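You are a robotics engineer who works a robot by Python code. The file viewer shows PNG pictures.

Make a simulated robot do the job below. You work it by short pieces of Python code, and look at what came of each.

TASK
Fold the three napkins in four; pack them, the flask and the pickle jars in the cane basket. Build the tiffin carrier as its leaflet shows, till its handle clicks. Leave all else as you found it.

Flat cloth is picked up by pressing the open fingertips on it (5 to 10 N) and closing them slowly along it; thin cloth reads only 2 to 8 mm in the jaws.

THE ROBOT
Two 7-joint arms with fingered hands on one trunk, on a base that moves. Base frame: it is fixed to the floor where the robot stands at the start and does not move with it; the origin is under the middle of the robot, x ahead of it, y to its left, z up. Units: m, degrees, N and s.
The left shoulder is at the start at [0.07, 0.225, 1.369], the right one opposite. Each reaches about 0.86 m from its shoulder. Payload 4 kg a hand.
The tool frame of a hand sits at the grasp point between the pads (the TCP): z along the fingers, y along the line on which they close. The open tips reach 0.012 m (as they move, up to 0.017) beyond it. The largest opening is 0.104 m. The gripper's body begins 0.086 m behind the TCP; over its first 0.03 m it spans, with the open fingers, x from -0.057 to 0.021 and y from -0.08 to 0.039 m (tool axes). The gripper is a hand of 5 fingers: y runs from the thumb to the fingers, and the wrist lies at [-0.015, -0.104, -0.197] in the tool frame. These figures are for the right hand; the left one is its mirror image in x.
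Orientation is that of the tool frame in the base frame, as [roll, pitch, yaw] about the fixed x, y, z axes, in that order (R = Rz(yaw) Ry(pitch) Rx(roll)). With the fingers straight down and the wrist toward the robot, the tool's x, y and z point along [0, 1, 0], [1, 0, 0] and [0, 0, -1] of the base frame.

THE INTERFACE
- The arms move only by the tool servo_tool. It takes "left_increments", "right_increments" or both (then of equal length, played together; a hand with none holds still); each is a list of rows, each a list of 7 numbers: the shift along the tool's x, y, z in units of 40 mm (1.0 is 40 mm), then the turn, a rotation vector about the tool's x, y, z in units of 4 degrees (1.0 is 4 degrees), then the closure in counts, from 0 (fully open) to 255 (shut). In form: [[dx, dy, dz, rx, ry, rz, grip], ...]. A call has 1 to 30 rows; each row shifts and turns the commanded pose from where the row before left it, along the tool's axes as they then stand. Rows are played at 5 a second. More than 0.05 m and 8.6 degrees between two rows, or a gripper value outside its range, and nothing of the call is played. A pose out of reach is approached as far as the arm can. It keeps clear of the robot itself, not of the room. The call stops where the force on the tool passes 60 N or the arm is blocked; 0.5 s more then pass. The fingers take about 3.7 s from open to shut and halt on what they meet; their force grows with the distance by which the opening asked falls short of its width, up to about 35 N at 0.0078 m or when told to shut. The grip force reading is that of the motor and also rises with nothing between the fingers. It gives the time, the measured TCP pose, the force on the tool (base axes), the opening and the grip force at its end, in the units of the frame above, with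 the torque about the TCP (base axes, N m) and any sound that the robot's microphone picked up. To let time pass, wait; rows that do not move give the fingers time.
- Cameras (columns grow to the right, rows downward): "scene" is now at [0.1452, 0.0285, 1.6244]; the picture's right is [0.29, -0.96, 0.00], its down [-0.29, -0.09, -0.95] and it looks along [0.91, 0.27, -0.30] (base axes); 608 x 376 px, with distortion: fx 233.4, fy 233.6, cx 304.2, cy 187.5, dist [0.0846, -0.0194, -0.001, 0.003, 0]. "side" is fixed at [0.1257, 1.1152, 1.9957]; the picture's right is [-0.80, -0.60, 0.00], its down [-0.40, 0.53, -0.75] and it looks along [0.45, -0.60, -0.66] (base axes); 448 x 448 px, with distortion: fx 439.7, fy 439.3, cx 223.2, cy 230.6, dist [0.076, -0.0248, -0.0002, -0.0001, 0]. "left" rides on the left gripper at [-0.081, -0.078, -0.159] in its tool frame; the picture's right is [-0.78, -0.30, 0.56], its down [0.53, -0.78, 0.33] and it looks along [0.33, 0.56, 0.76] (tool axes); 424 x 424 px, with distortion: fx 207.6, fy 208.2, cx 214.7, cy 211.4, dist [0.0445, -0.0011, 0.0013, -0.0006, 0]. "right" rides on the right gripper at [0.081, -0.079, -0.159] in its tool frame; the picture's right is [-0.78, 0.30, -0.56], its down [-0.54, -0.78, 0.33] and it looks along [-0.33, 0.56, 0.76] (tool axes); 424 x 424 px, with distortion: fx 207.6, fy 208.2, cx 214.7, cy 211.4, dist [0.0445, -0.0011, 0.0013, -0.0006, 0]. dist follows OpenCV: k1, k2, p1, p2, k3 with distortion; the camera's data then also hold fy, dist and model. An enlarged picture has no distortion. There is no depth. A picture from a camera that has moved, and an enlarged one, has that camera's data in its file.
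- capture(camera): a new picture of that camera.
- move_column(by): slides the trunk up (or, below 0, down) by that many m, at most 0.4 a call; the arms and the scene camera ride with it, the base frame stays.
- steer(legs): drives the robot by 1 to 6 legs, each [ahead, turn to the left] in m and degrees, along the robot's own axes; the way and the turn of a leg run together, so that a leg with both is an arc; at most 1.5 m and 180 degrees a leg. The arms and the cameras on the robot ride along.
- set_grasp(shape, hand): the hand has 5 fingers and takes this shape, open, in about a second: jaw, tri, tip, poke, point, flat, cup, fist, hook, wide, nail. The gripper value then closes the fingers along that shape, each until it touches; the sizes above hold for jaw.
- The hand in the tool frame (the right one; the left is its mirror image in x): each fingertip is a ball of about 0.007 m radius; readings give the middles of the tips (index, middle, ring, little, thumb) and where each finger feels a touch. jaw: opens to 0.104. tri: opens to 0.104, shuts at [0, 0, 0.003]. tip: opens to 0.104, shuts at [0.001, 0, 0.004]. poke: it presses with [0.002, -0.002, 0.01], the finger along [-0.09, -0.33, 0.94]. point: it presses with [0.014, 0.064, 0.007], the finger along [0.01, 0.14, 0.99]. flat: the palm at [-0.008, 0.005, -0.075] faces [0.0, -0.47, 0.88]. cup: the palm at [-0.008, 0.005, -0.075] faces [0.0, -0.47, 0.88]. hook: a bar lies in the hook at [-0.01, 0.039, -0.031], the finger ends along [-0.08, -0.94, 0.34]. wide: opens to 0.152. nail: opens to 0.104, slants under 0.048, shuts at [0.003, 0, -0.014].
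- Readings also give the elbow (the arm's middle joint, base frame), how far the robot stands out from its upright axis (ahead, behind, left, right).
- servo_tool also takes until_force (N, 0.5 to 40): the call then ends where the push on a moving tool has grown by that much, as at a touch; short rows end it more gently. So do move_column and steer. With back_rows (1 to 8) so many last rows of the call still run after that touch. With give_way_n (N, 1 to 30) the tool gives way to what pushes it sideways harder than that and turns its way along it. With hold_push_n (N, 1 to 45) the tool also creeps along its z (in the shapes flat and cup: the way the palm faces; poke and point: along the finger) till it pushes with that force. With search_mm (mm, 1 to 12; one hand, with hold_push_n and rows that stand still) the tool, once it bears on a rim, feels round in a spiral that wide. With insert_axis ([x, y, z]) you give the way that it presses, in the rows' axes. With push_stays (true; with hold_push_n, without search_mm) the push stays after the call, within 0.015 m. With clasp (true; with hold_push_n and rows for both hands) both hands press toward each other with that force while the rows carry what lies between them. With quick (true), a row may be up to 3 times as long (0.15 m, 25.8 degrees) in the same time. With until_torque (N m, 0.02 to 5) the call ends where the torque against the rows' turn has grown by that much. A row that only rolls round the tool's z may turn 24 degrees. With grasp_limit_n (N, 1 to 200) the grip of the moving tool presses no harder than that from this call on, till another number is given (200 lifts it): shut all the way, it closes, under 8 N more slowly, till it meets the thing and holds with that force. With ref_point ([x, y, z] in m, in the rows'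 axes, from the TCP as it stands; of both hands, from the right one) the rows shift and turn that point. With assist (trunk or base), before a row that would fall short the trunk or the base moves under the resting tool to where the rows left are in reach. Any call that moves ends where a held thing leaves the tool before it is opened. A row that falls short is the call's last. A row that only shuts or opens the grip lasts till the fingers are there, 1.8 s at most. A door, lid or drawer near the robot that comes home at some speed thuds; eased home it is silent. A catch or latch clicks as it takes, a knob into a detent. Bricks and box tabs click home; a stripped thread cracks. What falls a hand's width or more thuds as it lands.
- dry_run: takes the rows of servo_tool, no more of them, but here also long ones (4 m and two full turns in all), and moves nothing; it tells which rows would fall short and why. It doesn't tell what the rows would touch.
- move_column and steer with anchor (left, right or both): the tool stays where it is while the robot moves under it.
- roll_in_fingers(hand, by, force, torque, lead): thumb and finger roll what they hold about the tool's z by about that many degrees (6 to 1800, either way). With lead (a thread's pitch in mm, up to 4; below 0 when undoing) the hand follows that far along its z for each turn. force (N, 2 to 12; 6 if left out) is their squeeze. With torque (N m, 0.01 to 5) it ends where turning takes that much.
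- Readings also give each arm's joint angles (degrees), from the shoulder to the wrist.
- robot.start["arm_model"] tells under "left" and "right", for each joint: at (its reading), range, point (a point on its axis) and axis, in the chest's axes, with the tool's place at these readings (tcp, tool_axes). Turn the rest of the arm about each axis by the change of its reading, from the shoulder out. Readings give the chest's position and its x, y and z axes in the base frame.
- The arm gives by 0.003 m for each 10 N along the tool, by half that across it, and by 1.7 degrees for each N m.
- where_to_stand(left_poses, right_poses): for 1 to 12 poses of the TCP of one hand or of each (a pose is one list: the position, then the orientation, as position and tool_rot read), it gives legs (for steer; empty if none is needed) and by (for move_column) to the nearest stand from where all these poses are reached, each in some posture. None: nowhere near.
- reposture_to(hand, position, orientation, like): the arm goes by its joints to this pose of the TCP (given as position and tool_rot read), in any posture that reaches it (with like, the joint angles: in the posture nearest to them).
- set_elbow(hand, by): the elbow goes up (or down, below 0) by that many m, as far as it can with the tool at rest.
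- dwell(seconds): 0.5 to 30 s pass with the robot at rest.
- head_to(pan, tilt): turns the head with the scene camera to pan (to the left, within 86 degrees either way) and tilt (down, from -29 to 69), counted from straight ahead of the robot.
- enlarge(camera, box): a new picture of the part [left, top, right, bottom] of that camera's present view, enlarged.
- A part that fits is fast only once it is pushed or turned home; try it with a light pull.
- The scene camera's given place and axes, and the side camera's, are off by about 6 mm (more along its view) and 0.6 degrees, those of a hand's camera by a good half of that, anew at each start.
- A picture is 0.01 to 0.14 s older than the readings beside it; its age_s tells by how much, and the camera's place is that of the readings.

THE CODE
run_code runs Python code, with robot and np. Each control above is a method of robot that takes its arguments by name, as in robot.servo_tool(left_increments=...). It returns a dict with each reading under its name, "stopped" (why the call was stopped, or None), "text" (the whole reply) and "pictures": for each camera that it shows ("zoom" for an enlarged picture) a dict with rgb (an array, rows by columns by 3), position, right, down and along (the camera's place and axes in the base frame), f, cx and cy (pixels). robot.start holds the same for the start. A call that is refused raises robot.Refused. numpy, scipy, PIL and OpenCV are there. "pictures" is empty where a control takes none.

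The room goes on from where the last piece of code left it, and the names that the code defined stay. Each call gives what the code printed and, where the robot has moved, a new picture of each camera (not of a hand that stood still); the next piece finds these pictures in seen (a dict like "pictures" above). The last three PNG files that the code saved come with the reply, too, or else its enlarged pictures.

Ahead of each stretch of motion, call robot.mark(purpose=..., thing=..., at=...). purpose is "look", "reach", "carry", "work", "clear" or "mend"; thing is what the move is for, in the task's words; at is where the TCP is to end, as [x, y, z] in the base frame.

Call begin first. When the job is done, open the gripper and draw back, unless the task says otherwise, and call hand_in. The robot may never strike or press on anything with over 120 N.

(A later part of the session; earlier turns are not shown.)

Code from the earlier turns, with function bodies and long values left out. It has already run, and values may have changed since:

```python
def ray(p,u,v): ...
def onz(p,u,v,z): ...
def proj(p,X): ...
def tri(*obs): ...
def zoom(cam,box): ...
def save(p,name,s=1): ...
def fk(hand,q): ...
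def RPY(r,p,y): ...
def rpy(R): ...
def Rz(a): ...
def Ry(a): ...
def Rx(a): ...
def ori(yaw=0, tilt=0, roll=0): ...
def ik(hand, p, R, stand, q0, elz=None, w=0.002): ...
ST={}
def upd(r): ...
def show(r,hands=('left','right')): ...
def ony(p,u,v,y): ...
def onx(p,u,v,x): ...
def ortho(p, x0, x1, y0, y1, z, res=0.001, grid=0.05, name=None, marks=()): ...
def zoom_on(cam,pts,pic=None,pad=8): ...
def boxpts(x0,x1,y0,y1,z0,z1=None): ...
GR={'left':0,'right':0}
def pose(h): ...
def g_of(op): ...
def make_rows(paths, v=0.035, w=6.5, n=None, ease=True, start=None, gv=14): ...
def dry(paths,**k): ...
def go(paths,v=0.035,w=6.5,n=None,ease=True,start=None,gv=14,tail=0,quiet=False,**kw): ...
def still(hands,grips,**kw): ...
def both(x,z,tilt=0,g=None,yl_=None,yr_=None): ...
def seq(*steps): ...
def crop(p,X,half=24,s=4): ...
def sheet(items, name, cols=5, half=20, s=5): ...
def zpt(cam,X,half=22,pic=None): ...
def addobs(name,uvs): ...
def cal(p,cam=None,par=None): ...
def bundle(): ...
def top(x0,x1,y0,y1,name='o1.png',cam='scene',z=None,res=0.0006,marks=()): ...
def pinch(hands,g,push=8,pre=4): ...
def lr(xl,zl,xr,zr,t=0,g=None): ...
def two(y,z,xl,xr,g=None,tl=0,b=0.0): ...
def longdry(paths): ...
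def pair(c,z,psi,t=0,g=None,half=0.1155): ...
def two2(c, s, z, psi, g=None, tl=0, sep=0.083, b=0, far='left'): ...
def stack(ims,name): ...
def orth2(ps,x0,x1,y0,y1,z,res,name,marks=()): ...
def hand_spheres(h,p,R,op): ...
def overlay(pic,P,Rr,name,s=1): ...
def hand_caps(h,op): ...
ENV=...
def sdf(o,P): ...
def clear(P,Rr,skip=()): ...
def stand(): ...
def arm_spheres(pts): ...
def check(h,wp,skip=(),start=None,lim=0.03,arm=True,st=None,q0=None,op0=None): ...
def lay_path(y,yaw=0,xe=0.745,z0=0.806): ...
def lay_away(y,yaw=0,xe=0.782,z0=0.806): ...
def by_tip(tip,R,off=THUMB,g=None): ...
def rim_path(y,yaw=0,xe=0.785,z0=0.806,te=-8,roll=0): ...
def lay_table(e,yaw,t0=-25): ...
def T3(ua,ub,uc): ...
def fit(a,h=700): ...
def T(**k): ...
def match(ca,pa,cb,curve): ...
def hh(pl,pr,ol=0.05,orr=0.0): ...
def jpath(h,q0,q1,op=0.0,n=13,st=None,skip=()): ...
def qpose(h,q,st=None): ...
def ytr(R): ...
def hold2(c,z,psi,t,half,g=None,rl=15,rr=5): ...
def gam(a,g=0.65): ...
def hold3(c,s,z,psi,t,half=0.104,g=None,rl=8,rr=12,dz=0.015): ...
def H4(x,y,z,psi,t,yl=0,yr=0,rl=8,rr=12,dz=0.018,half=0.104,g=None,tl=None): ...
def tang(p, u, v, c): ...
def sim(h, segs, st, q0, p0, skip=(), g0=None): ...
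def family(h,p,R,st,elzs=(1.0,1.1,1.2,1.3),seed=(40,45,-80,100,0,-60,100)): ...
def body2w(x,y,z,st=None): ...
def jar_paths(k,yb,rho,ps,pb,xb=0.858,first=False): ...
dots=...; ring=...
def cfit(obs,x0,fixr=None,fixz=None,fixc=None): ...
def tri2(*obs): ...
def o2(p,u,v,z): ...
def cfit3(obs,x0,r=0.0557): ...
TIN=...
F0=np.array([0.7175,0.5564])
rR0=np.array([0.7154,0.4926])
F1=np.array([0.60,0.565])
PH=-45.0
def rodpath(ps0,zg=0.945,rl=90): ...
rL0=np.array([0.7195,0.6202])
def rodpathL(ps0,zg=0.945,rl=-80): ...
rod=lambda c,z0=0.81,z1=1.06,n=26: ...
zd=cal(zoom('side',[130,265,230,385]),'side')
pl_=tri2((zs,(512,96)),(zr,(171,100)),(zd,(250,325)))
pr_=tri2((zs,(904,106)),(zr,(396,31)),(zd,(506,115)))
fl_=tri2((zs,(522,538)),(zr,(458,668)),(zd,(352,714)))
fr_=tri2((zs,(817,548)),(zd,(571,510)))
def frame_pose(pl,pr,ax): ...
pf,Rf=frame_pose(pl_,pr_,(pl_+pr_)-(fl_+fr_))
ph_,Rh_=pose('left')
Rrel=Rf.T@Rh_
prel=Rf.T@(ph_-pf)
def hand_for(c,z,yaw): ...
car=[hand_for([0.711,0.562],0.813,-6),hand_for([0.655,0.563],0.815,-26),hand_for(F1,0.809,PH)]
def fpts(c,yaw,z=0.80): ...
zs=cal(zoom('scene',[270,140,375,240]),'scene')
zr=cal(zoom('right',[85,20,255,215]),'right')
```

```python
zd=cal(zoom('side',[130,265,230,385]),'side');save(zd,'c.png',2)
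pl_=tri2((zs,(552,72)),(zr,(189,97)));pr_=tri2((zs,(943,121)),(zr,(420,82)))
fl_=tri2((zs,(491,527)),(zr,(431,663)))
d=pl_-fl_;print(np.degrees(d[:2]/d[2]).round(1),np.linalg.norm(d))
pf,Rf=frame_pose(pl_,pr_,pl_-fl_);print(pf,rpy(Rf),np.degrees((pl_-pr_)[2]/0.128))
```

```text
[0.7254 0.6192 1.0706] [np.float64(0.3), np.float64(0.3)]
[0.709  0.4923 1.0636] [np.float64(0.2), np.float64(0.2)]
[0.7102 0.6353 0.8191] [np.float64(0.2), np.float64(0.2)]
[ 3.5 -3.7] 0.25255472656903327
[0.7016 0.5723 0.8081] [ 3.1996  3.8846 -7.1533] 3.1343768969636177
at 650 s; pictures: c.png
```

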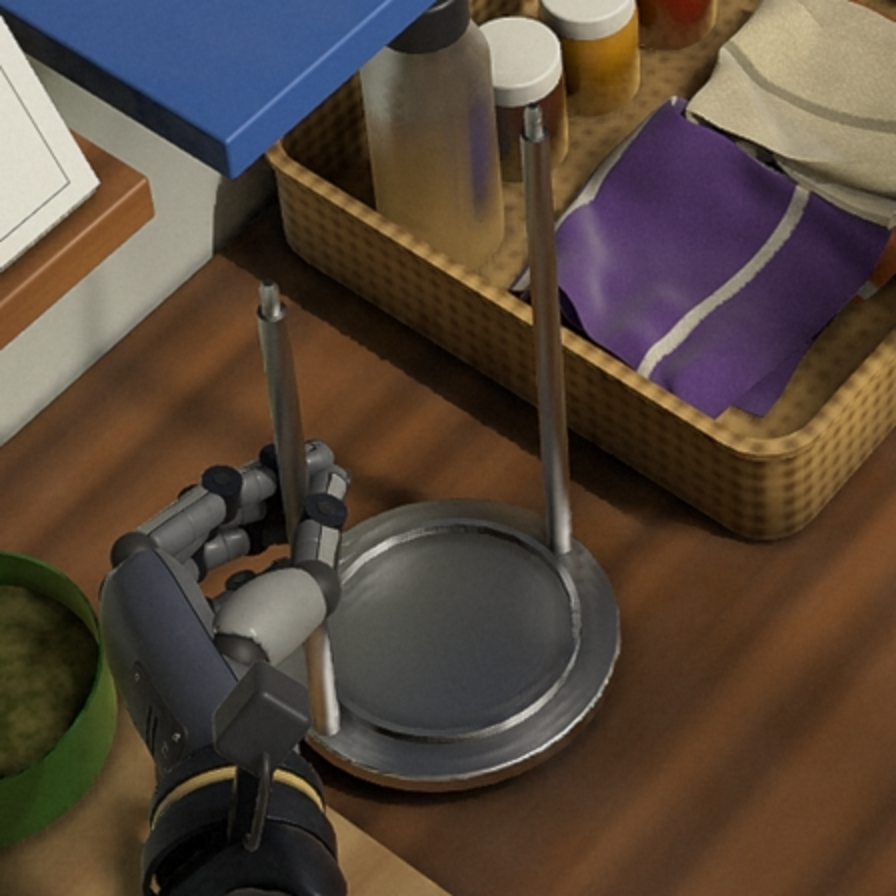

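```python
ph_,Rh_=pose('left');Rrel=Rf.T@Rh_;prel=Rf.T@(ph_-pf)
car=[hand_for([0.690,0.566],0.811,-12),hand_for([0.645,0.562],0.811,-30),hand_for(F1,0.808,PH-1)]
for w in car: print(w[0].round(4),np.round(ytr(w[1]),1))
d=dry({'left':car},v=0.03)
if 'every row' in d['text']: r=go({'left':car},v=0.010,w=3)
zs=cal(zoom_on('scene',fpts(F1,PH),pad=14),'scene');dots(zs,fpts(F1,PH,0.808),'a.png')
zr=cal(zoom_on('right',fpts(F1,PH),pad=14),'right');dots(zr,fpts(F1,PH,0.808),'b.png')
zd=cal(zoom_on('side',fpts(F1,PH),pad=14),'side');dots(zd,fpts(F1,PH,0.808),'c.png')
```

```text
[0.7029 0.6177 0.9552] [-30.  35. -80.]
[0.6732 0.6072 0.9552] [-48.  35. -80.]
[0.6396 0.6006 0.9522] [-64.  35. -80.]
9 rows: every row is in reach
left fingertips at the last pose, as now bent (base frame): [[0.641, 0.594, 0.958], [0.642, 0.599, 0.942], [0.651, 0.6, 0.926], [0.657, 0.613, 0.914], [0.637, 0.602, 0.953]]
t 654.0 stopped: None | base [0.1668, 0.6622, -0.7] chest z 1.2722
  left [0.6399, 0.6007, 0.9523] [143.8, 80.5, 24.7] F [0.9, -1.1, -3.9] M [0.38, -0.47, -0.16] open 0.0 gf 29.7 q [22.0, 17.9, -36.6, 79.0, 115.1, -51.1, -9.8] el [0.375, 0.975, 0.984]
  * left_touch [[-0.0071, 0.0079, -0.0112], None, [0.0277, 0.0043, -0.0043], [0.0419, 0.0038, -0.0103], [-0.0005, -0.0018, -0.0041]]
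  * left joints allow a turn about the tool's z of [70.0, -160.0]
  * stops so far 2
at 654 s; pictures: scene, left, side, a.png, b.png, c.png
```

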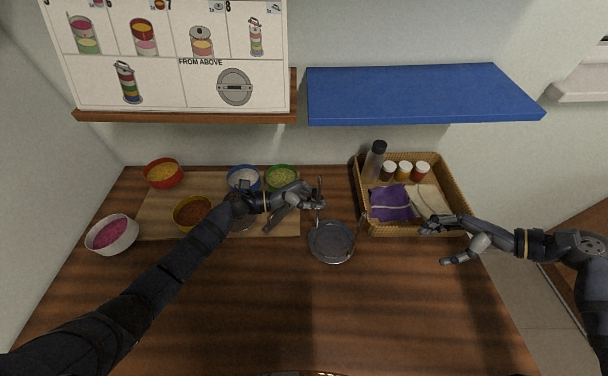

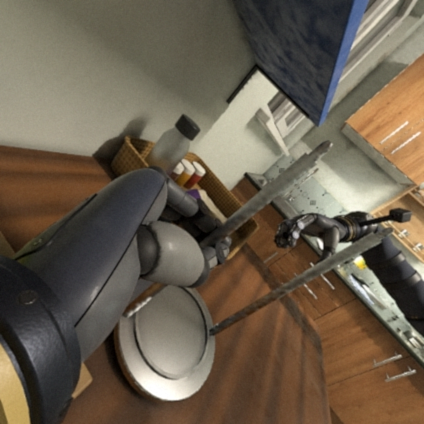

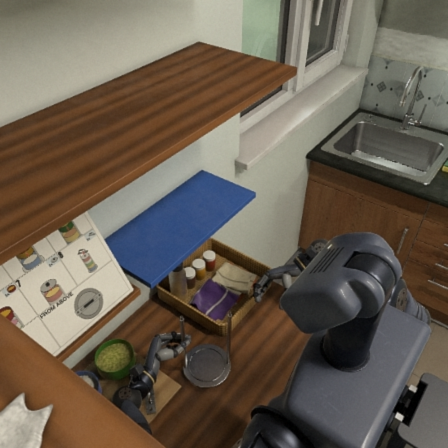

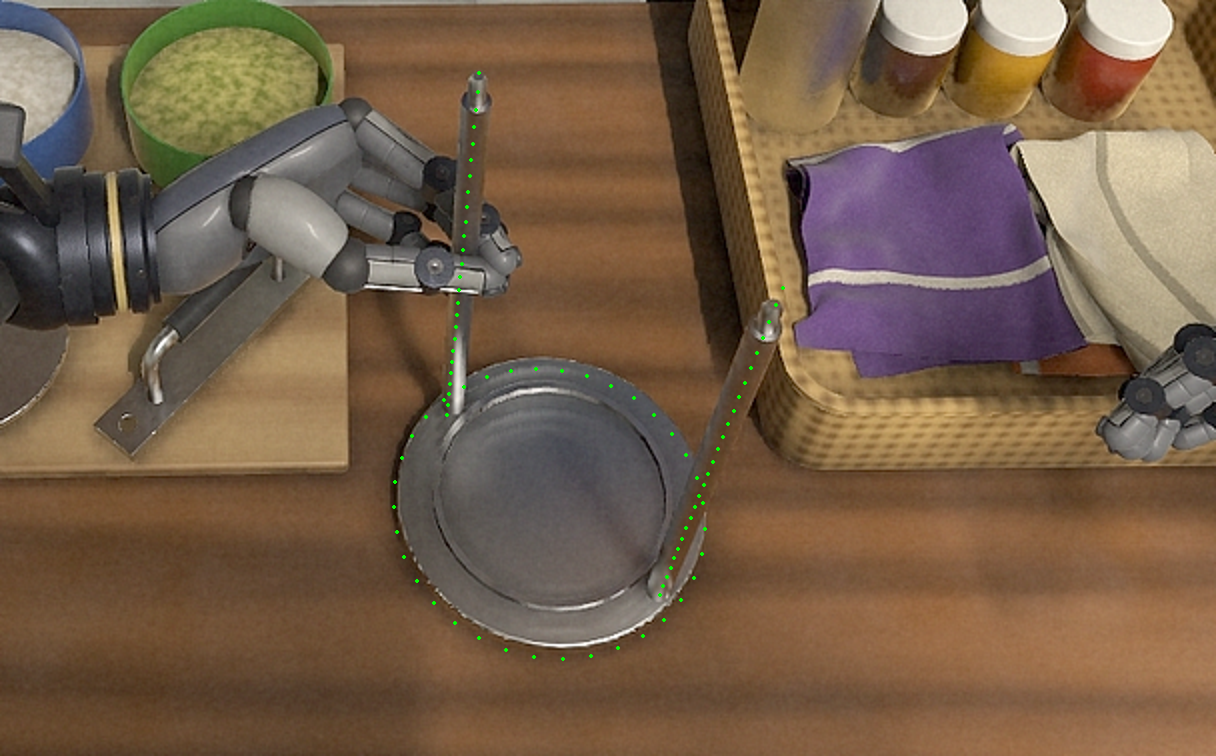

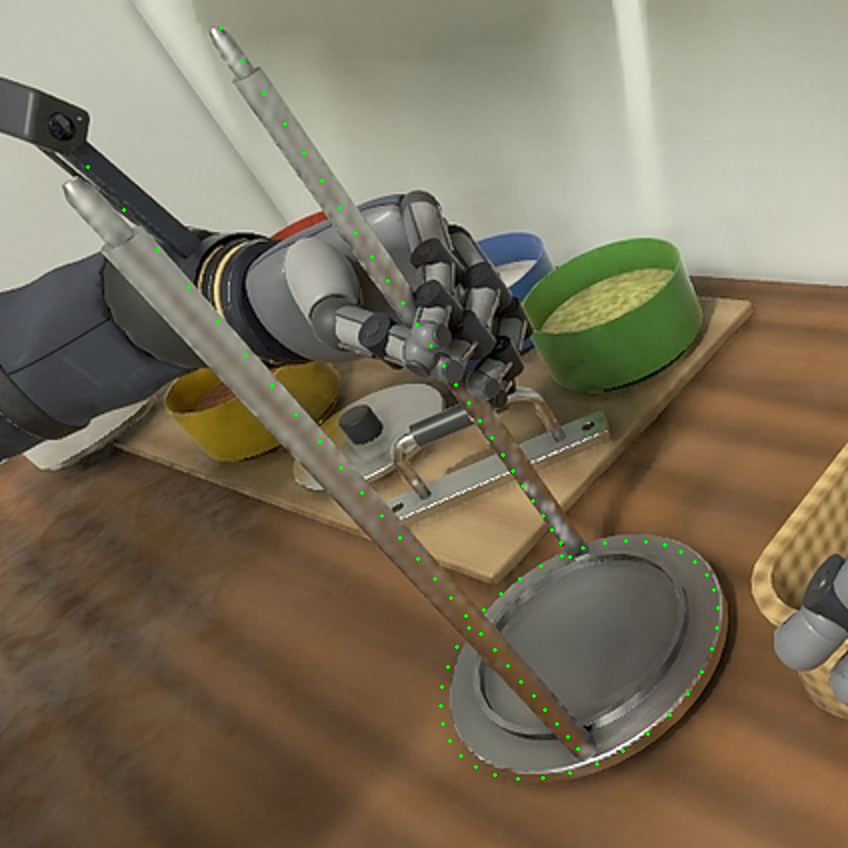

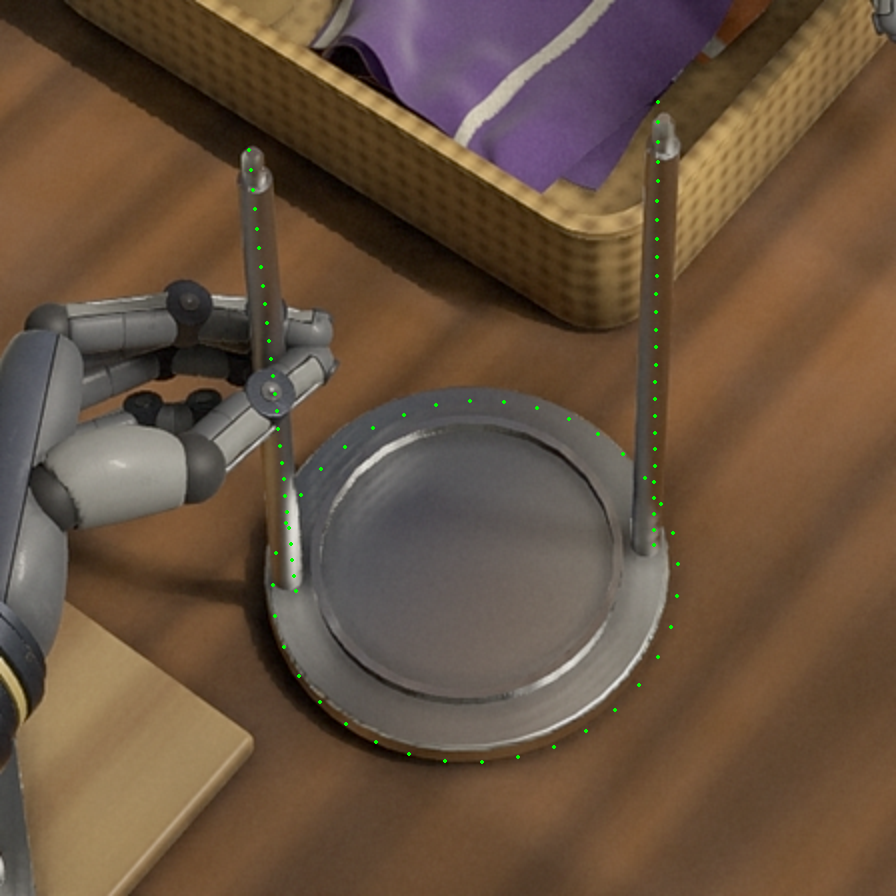

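```python
p_,R_=pose('left')
r=go({'left':[(p_+[0,0,-0.0095],R_)]},v=0.003,ease=False,until_force=7)
robot.mark(purpose='clear',thing='tiffin carrier frame',at=(pose('left')[0]-0.045*R_[:,2]).tolist())
r=go({'left':[(None,None,g_of(0.045))]},gv=25,grasp_limit_n=200)
zs=cal(zoom_on('scene',fpts(F1,PH),pad=14),'scene');dots(zs,fpts(F1,PH,0.80),'a.png')
zr=cal(zoom_on('right',fpts(F1,PH),pad=14),'right');dots(zr,fpts(F1,PH,0.80),'b.png')
zd=cal(zoom_on('side',fpts(F1,PH),pad=14),'side');dots(zd,fpts(F1,PH,0.80),'c.png')
```

```text
t 655.3 stopped: None | base [0.1669, 0.6622, -0.7] chest z 1.2722
  left [0.6399, 0.6004, 0.9437] [144.2, 80.4, 25.0] F [0.7, -2.1, 1.8] M [0.56, -0.4, 0.13] open 0.0 gf 29.7 q [21.8, 17.2, -36.4, 77.4, 115.3, -51.7, -11.4] el [0.374, 0.971, 0.982]
  * left_touch [[-0.0081, 0.0083, -0.0128], None, [0.0282, 0.0032, -0.0062], [0.0403, 0.0028, -0.0095], None]
  * left joints allow a turn about the tool's z of [60.0, -160.0]
  * stops so far 2
t 659.0 stopped: None | base [0.1668, 0.6622, -0.7] chest z 1.2722
  left [0.6398, 0.6001, 0.944] [143.5, 80.6, 24.4] F [0.5, -1.9, 1.4] M [0.42, -0.47, 0.03] open 0.0437 gf 0.1 q [21.7, 17.1, -36.3, 77.4, 115.4, -51.7, -11.4] el [0.374, 0.971, 0.982]
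  * left_mean force [0.53, -1.91, 1.23]
  * right_mean force [-2.04, 1.28, -1.93]
  * left joints allow a turn about the tool's z of [60.0, -160.0]
  * stops so far 2
at 659 s; pictures: scene, left, side, a.png, b.png, c.png
```

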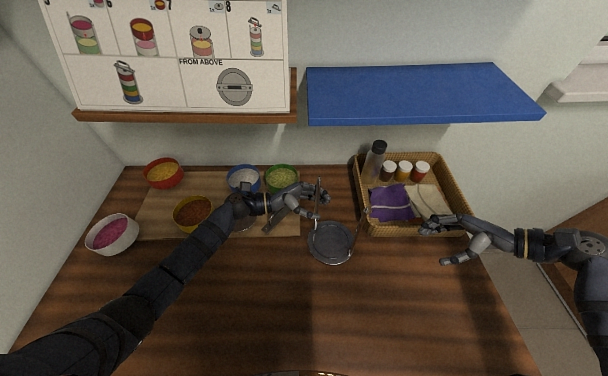

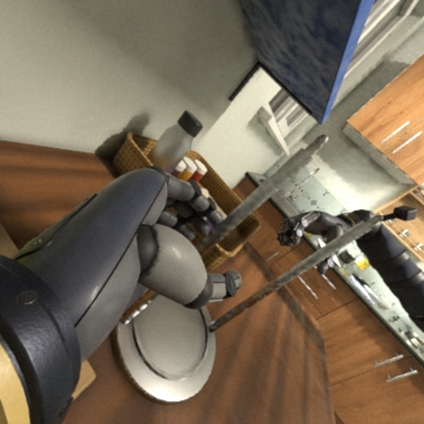

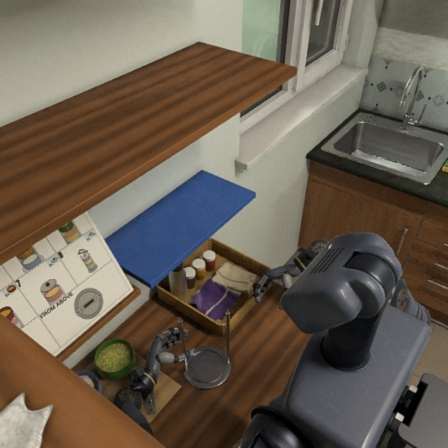

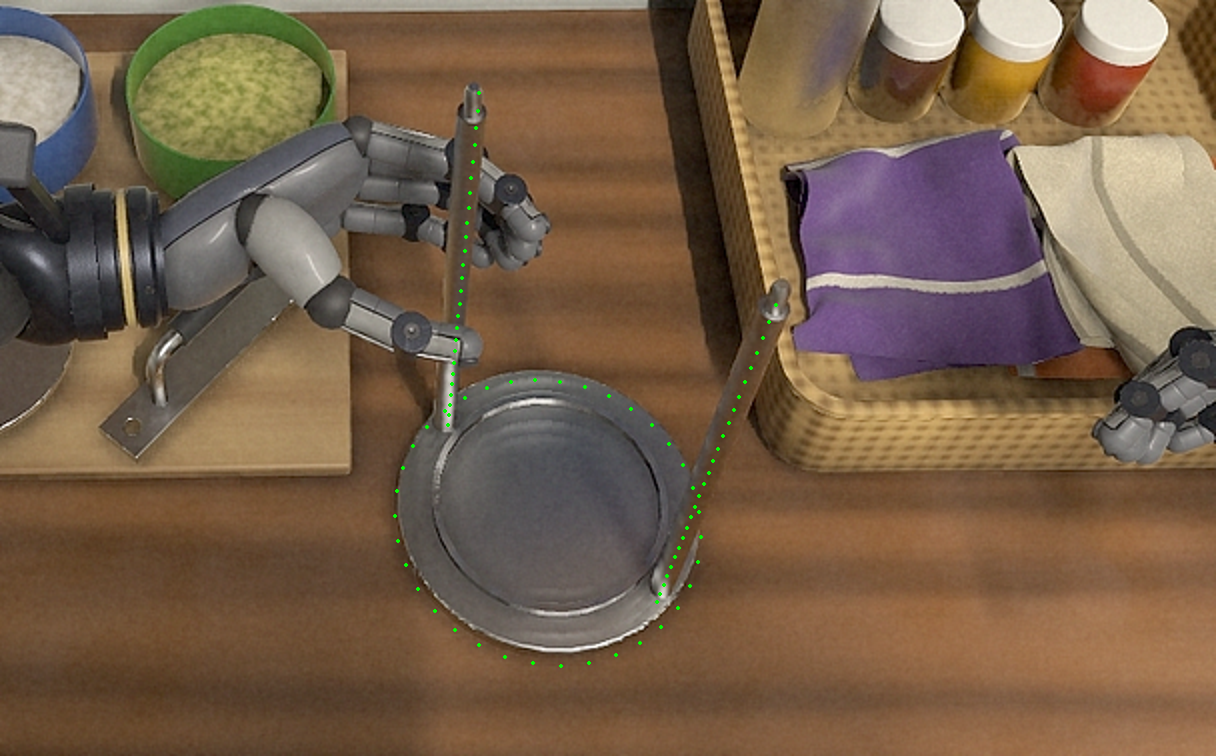

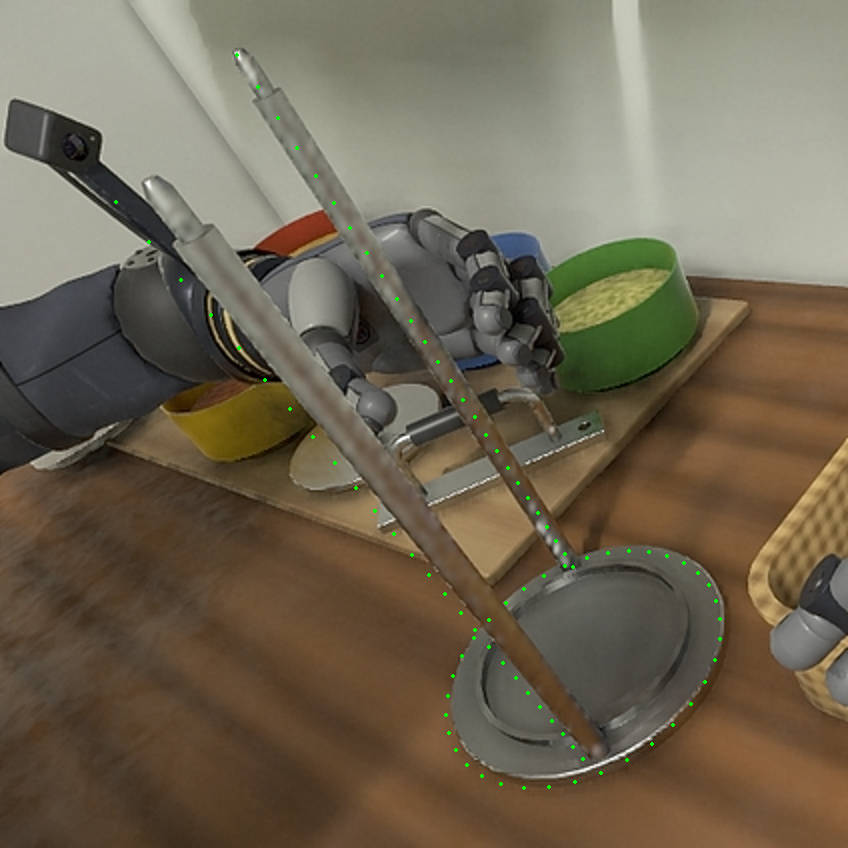

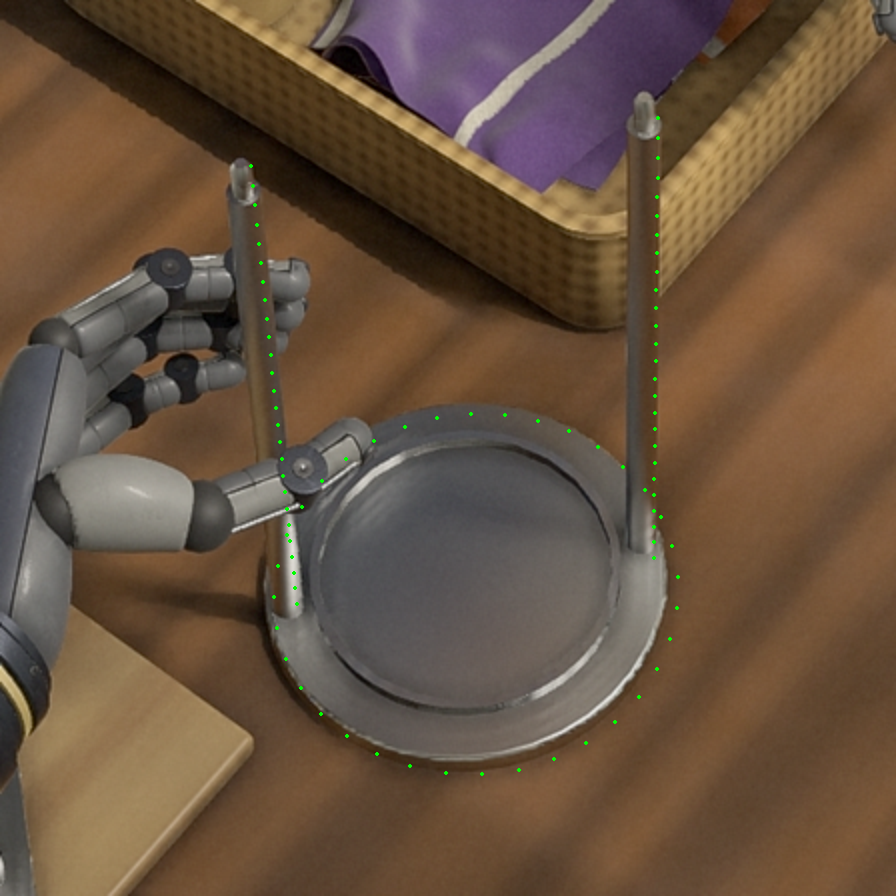

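```python
K4={'s':zs,'r':zr,'d':zd}
K4['lp']=cal(zoom('left',[270,110,410,250]),'left');save(K4['lp'],'a.png',2)
K4['lb']=cal(zoom('left',[105,285,225,405]),'left');save(K4['lb'],'b.png',2)
K4['rb']=cal(zoom_on('right',ring([0.603,0.565],0.072,0.808),pad=4),'right');save(K4['rb'],'c.png',2)
pl_=tri2((zs,(473,86)),(zr,(239,50)),(zd,(239,163)));pr_=tri2((zs,(781,283)),(zr,(151,180)),(zd,(644,96)))
```

```text
[0.648  0.6121 1.0605] [np.float64(0.2), np.float64(0.1), np.float64(0.3)]
[0.5632 0.5162 1.0604] [np.float64(0.6), np.float64(0.3), np.float64(0.4)]
at 659 s; pictures: a.png, b.png, c.png
```

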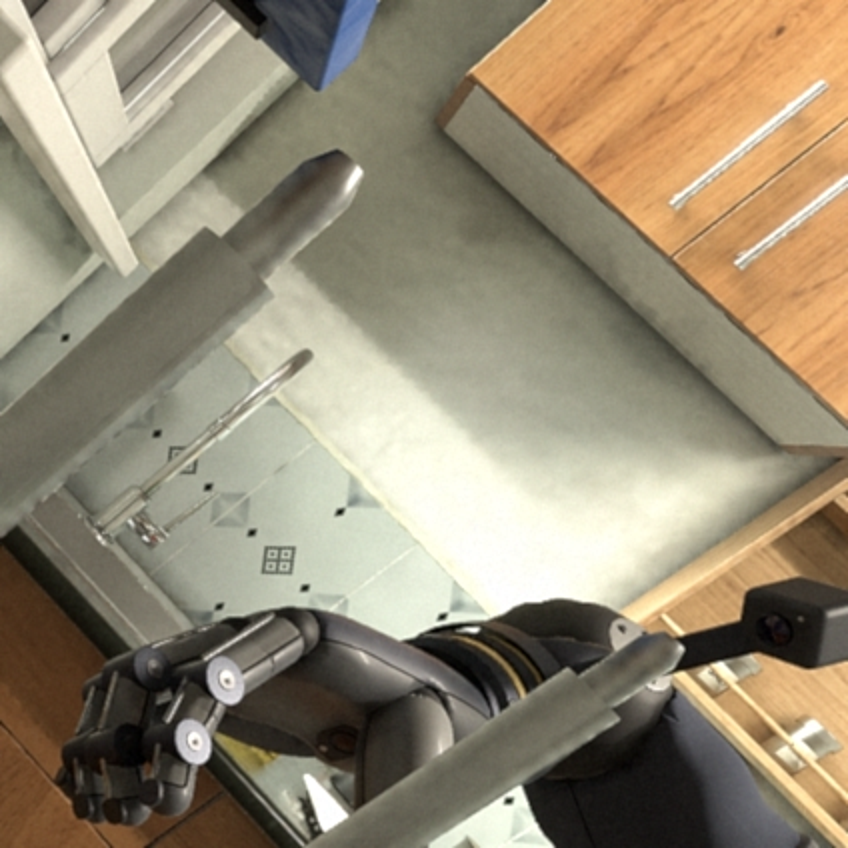

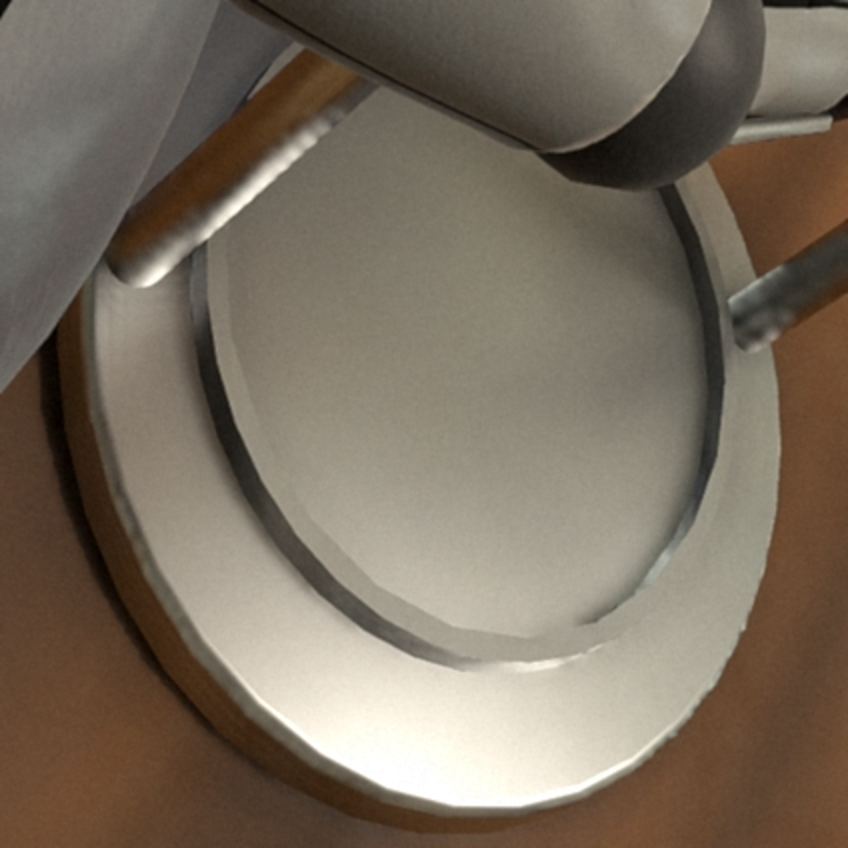

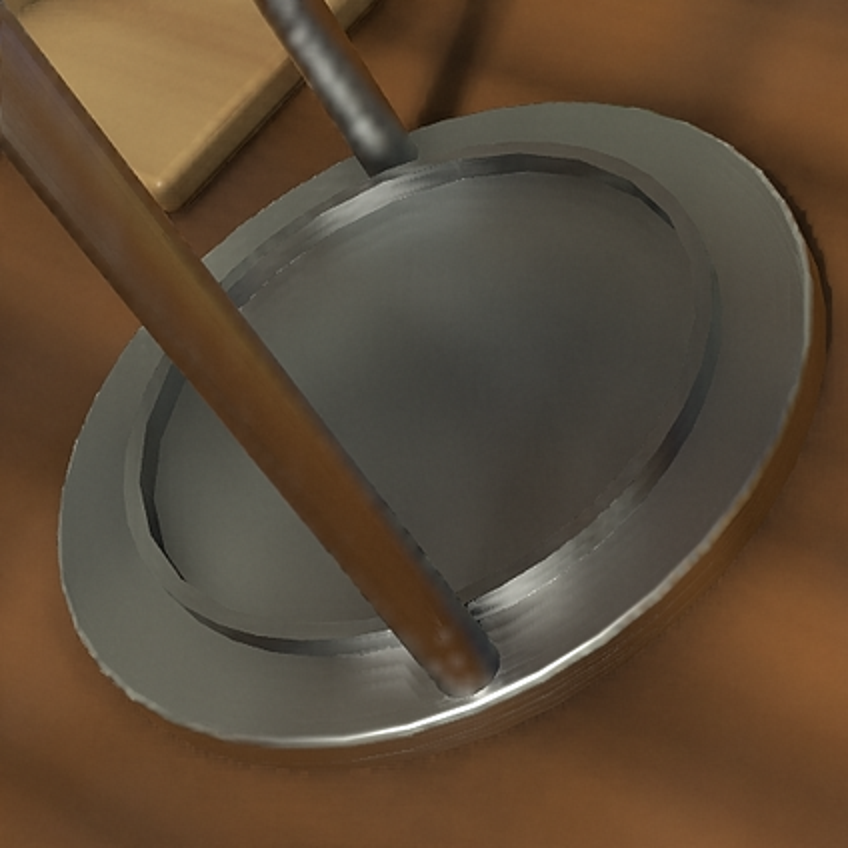

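```python
pl_=tri2((zs,(473,86)),(zr,(239,50)),(zd,(239,163)),(K4['lp'],(351,160)));pr_=tri2((zs,(781,283)),(zr,(151,180)),(zd,(644,96)),(K4['lp'],(677,645)))
sl_=tri2((zs,(471,112)),(zr,(267,96)),(K4['lp'],(240,261)));sr_=tri2((zs,(774,311)),(zr,(194,237)),(K4['lp'],(595,692)))
print('base top edge');bt=cfit([(K4['rb'],[(560,102),(720,140),(808,280),(745,490),(560,665),(300,744),(110,680),(60,540),(110,380),(300,185)]),(K4['lb'],[(88,330),(125,520),(260,700),(480,808),(690,720),(775,520),(760,300)])],[0.605,0.564,0.808,0.071])
print('ring top outer');rt=cfit([(K4['rb'],[(520,141),(660,180),(718,290),(660,450),(300,641),(180,600),(125,490),(330,195)]),(K4['lb'],[(208,290),(240,430),(330,575),(470,660),(560,658)])],[0.605,0.564,0.812,0.055])
print('ring top inner');ri=cfit([(K4['rb'],[(520,153),(640,190),(160,390),(140,470),(185,585),(330,207)]),(K4['lb'],[(690,215),(724,350),(705,490),(650,585)])],[0.605,0.564,0.812,0.053])
print((pl_+pr_)/2,(sl_+sr_)/2,np.degrees(np.arctan2(*(sl_-sr_)[1::-1]))-90,np.linalg.norm(sl_-sr_))
print('rod r',tang(K4['lp'],205/2,227/2,sl_[:2]),tang(K4['lp'],274/2,295/2,sl_[:2]),'pin r',tang(K4['lp'],270/2,192/2,sl_[:2]),tang(K4['lp'],312/2,240/2,sl_[:2]))
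```

```text
[0.6479 0.6122 1.0611] [np.float64(0.4), np.float64(0.7), np.float64(0.1), np.float64(0.9)]
[0.5627 0.5165 1.0611] [np.float64(0.5), np.float64(1.0), np.float64(0.3), np.float64(0.9)]
[0.6475 0.6122 1.0469] [np.float64(0.4), np.float64(0.7), np.float64(1.0)]
[0.5622 0.5159 1.0471] [np.float64(1.5), np.float64(0.7), np.float64(1.3)]
base top edge
[0.604  0.5638 0.8077 0.0709] rms mm 0.68
ring top outer
[0.6043 0.5635 0.8134 0.0555] rms mm 0.47
ring top inner
[0.6039 0.5643 0.8138 0.0517] rms mm 0.65
[0.6053 0.5644 1.0611] [0.6049 0.564  1.047 ] -41.49245477278342 0.12868816937464808
rod r (0.0057, 1.0477) (0.0048, 1.0478) pin r (0.0037, 1.0545) (0.0031, 1.0542)
at 659 s; pictures: none, as the robot has not moved
```

```python
FC=np.array([0.6045,0.5640]);FY=-41.5
def setframe():
    a=Rz(FY)[:2,:2]@[0,0.064]
    ENV['rodL']=('c',list(FC+a),0.0052,0.8,1.061);ENV['rodR']=('c',list(FC-a),0.0052,0.8,1.061);ENV['framebase']=('c',list(FC),0.071,0.8,0.8136)
setframe();ENV['board']=('b',[0.622,0.657,0.8],[0.92,1.175,0.811])
p_,R_=pose('left');Rg=ori(-15,2,8)
gB=TIN['blue']+[0,0,-0.016]-0.005*Rg[:,0]
w1=[(p_-0.045*R_[:,2],R_,g_of(0.05)),(np.array([0.70,0.745,0.945]),ori(-22,3,-42),g_of(0.08)),(np.array([0.79,0.845,0.893]),Rg,0)]
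w2=[(gB+[0,0,0.035],Rg),(gB,Rg)]
best,worst,qs,_,_=sim('left',[(w1[:1],0.045,()),(w1[1:],0.10,()),(w2,0.135,('tblue',))],stand(),ST['left_joint angles'],pose('left'))
print({k:v for k,v in best.items() if v[0]<0.04},worst);print(np.array(qs))
d=dry({'left':w1+w2},v=0.06)
```

```text
{'table': (0.036, [0.83, 0.85, 0.84]), 'wall': (0.034, [0.83, 0.85, 0.85]), 'leafshelf': (0.027, [0.76, 0.82, 0.91]), 'rodL': (0.016, [0.65, 0.62, 0.95]), 'board': (0.025, [0.83, 0.85, 0.84]), 'lid': (0.019, [0.83, 0.85, 0.84]), 'tblue': (0.027, [0.79, 0.84, 0.89]), 'arm:leafshelf': (0.028, [0.76, 0.82, 0.91])} 4.04615842767799e-06
[[ 24.  20. -34.  74. 118. -57. -12.]
 [ 44.  36. -56.  91.  28. -63.  31.]
 [ 45.  30. -57.  75.  28. -52.  27.]]
19 rows: every row is in reach
left fingertips at the last pose, as now bent (base frame): [[0.855, 0.836, 0.837], [0.859, 0.852, 0.84], [0.863, 0.868, 0.846], [0.868, 0.88, 0.86], [0.798, 0.857, 0.837]]
at 659 s; pictures: scene, side
```

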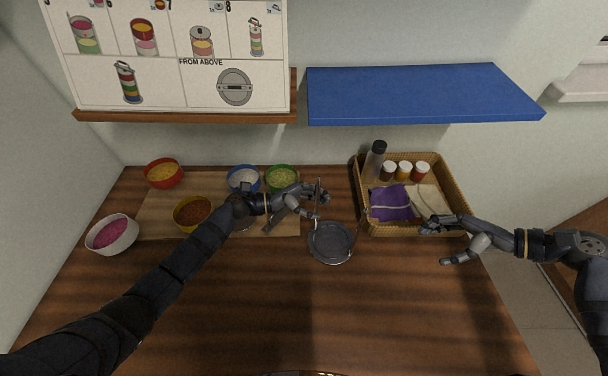

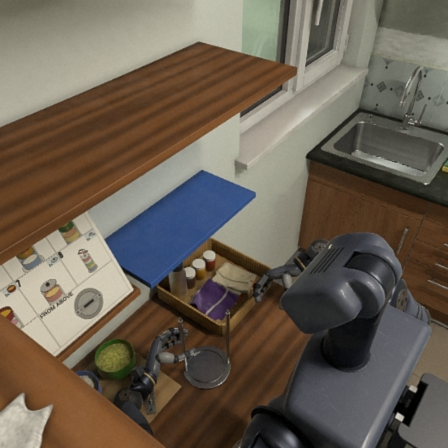

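```python
w1[1]=(np.array([0.70,0.745,0.938]),)+w1[1][1:]
w1[2]=(np.array([0.815,0.848,0.887]),Rg,0)
check('left',w1,lim=0.03)
robot.mark(purpose='reach',thing='blue tin of the tiffin carrier',at=gB.tolist())
r=go({'left':w1},v=0.03,w=7,gv=20,quiet=True)
r=robot.set_grasp(shape='wide',hand='left');upd(r);GR['left']=0;show(r,('left',));print(ST['left_fingertips'])
zl=cal(zoom('left',[90,130,330,370]),'left');dots(zl,ring(TIN['blue'],0.0557,0.8565,60),'a.png')
```

```text
{'leafshelf': (0.023, [0.777, 0.823, 0.905]), 'rodL': (0.017, [0.645, 0.61, 0.946]), 'tblue': (0.021, [0.815, 0.848, 0.887]), 'arm:leafshelf': (0.023, [0.795, 0.835, 0.897])} ik miss 0.0 q [ 46.  33. -56.  84.  29. -60.  28.]
t 663.7 stopped: None | base [0.1669, 0.6622, -0.7] chest z 1.2728
  left [0.8152, 0.8486, 0.8878] [177.8, -8.1, 75.1] F [0.3, 0.1, 0.1] M [-0.1, 0.05, -0.01] open 0.1504 gf 0.1 q [46.9, 33.8, -57.2, 84.1, 29.6, -59.3, 29.4] el [0.457, 1.054, 1.087]
  * stops so far 2
[[-0.0057, 0.0828, -0.0142], [0.0108, 0.0809, -0.0127], [0.027, 0.0804, -0.0133], [0.0461, 0.0725, -0.0324], [-0.0007, -0.0828, -0.0145]]
at 664 s; pictures: scene, left, side, a.png
```

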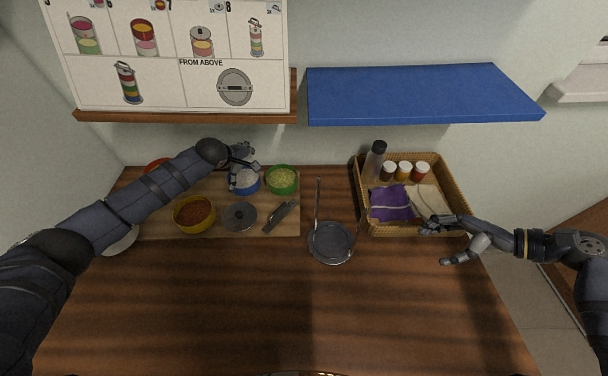

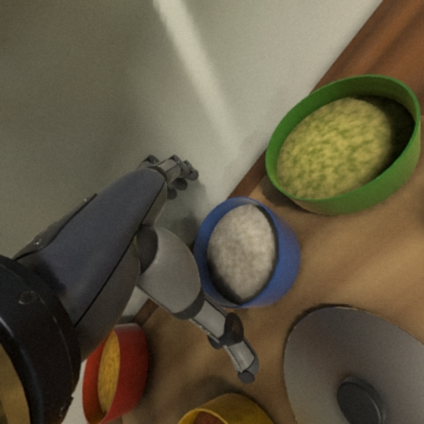

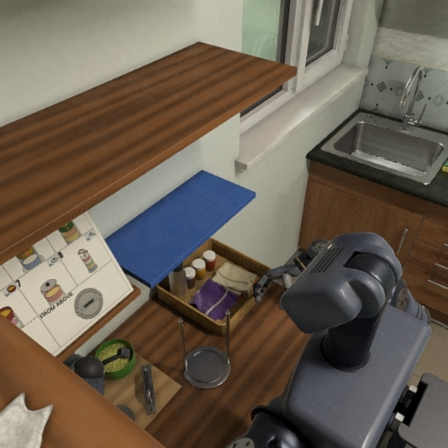

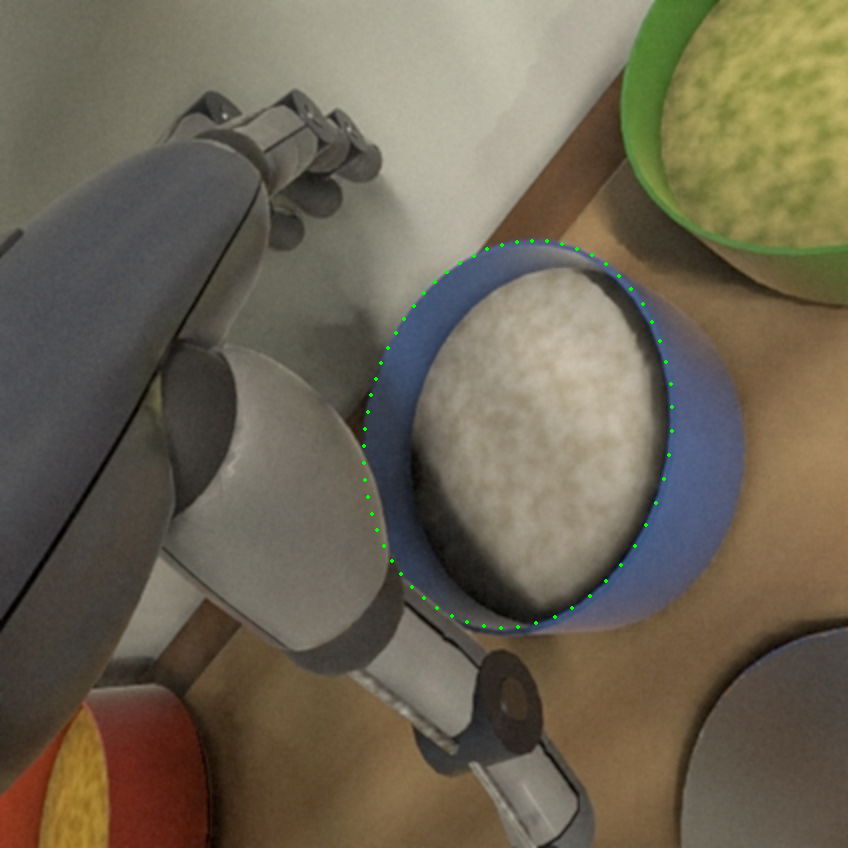

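```python
gw=lambda o: 255*(1-o/0.152)
gB=TIN['blue']+[0,0,-0.016]-0.005*Rg[:,0]
r=go({'left':[(gB+[0,0,0.028],Rg,gw(0.138)),(gB,Rg,gw(0.134))]},v=0.015,quiet=True);print(ST['left_opening'],ST['left_fingertips'])
r=still('left',[gw(0.095)]*3,grasp_limit_n=15);print(ST['left_fingertips'])
zl=cal(zoom('left',[110,140,340,370]),'left');dots(zl,ring(TIN['blue'],0.0557,0.8565,60),'a.png')
zs=cal(zoom('scene',[205,130,285,205]),'scene');save(zs,'b.png',2)
zr=cal(zoom_on('right',boxpts(0.74,0.92,0.8,0.9,0.81).tolist()+boxpts(0.74,0.92,0.8,0.9,0.92).tolist()),'right');save(zr,'c.png',2)
```

```text
0.1351 [[-0.0063, 0.0698, -0.0045], [0.0109, 0.0723, -0.0057], [0.0264, 0.0712, -0.0067], [0.0432, 0.0676, -0.0258], [0.0005, -0.0689, -0.0037]]
t 666.8 stopped: None | base [0.1669, 0.6622, -0.7] chest z 1.2724
  left [0.8269, 0.8482, 0.8409] [178.0, -8.1, 75.0] F [0.3, 0.3, 4.0] M [0.0, 0.23, -0.12] open 0.1211 gf 5.3 q [46.1, 30.4, -59.6, 74.8, 28.3, -52.0, 28.7] el [0.46, 1.036, 1.077]
  * left_mean force [0.27, 0.71, 2.61]
  * left_touch [[-0.0063, 0.049, -0.0166], None, None, None, [0.0013, -0.0587, -0.0202]]
  * right_mean force [-2.18, 1.24, -2.32]
  * left joints allow a turn about the tool's z of [80.0, -100.0]
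  * stops so far 2
[[-0.0066, 0.0588, 0.0024], [0.0108, 0.062, 0.0017], [0.0275, 0.0568, 0.0001], [0.0428, 0.055, -0.0183], [0.0001, -0.0713, -0.0052]]
Traceback (most recent call last):
  File "code238", line 8, in <module>
    zr=cal(zoom_on('right',boxpts(0.74,0.92,0.8,0.9,0.81).tolist()+boxpts(0.74,0.92,0.8,0.9,0.92).tolist()),'right');save(zr,'c.png',2)
                           ^^^^^^^^^^^^^^^^^^^^^^^^^^^^^^^^^^^^^
AttributeError: 'list' object has no attribute 'tolist'
at 667 s; pictures: scene, left, side, a.png, b.png
```

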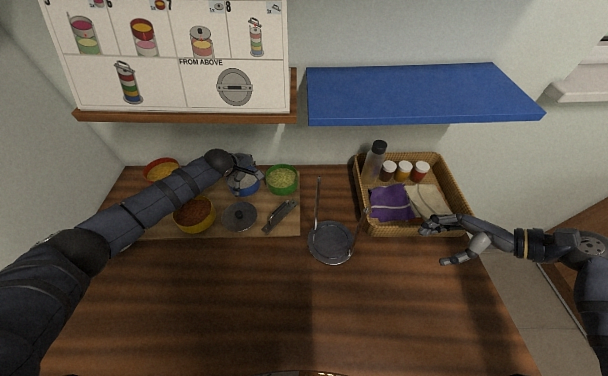

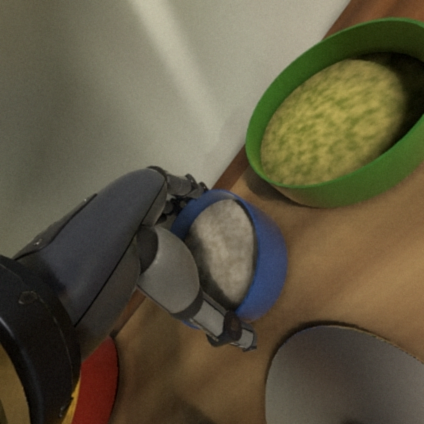

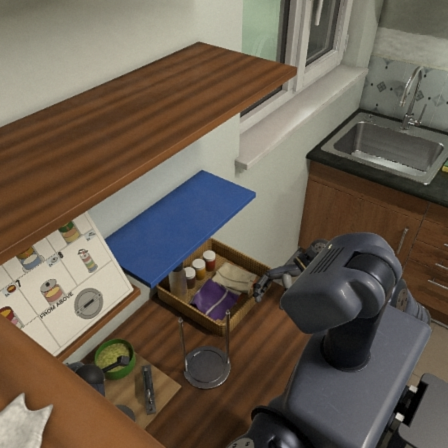

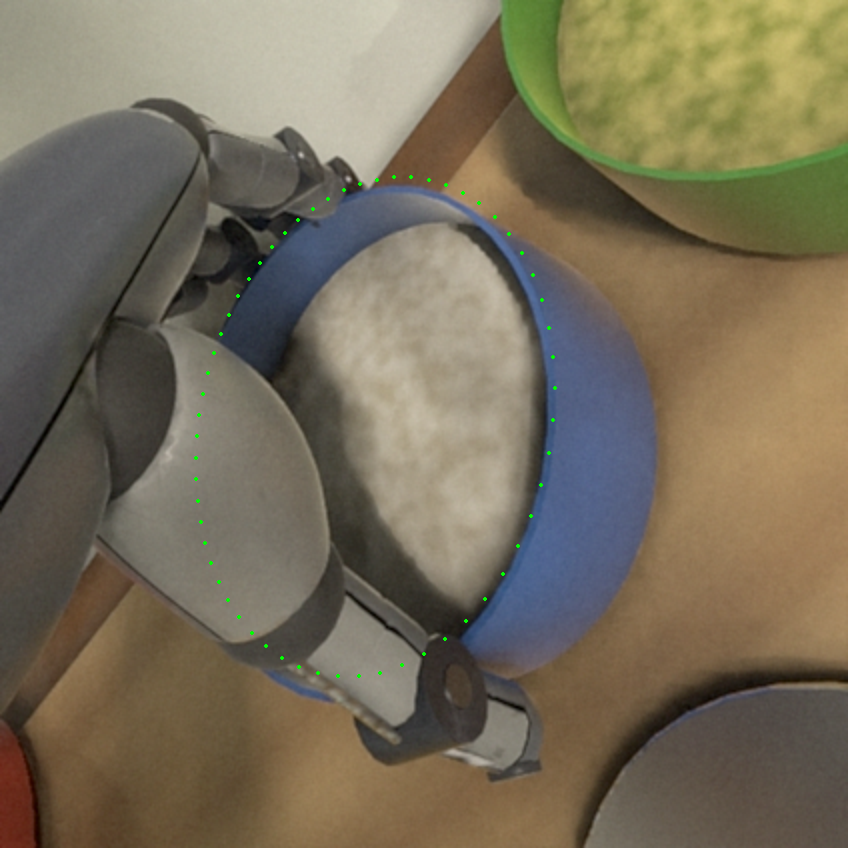

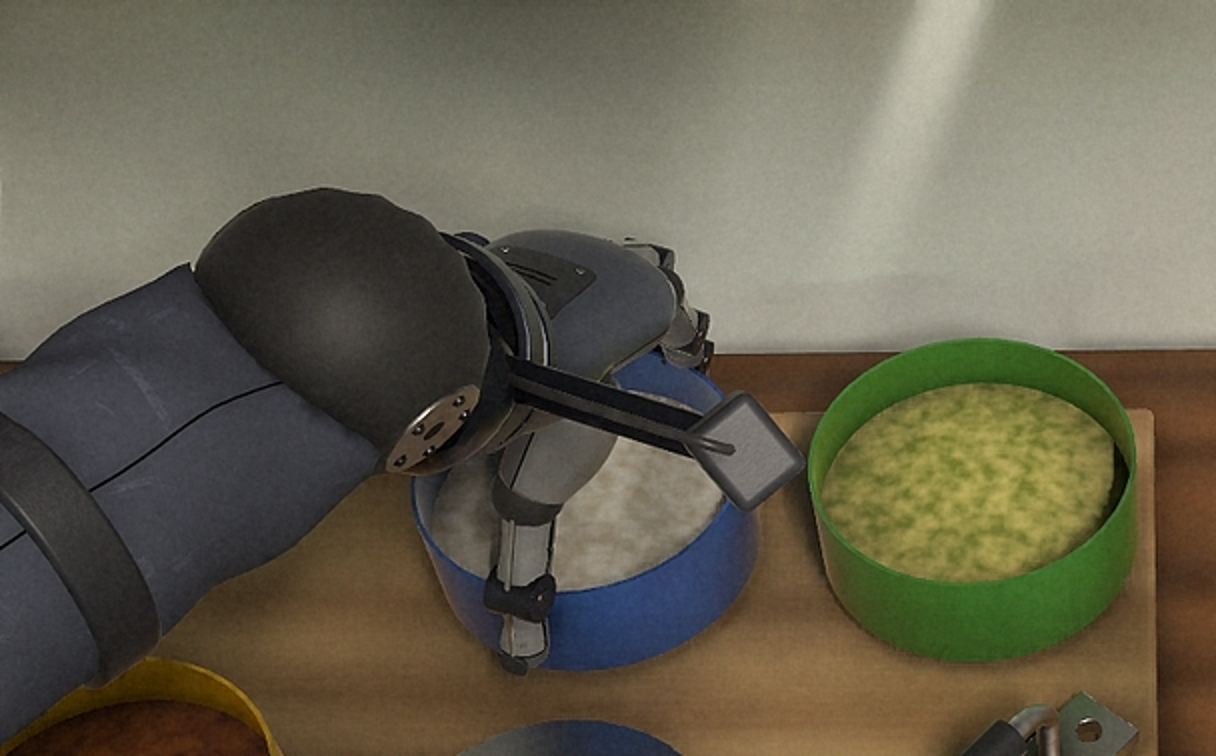

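```python
zr=cal(zoom_on('right',np.array(list(boxpts(0.74,0.92,0.8,0.9,0.81))+list(boxpts(0.74,0.92,0.8,0.9,0.92)))),'right');save(zr,'c.png',2)
c_=cfit([(zl,[(225,335),(300,225),(400,184),(480,210),(545,320),(553,420),(520,550),(480,620)]),(zs,[(412,500),(450,562),(560,591),(680,556),(745,480)])],[0.825,0.853,0.856,0.0557],fixr=0.0557)
```

```text
[0.8265 0.8542 0.8557 0.0557] rms mm 0.68
at 667 s; pictures: c.png
```

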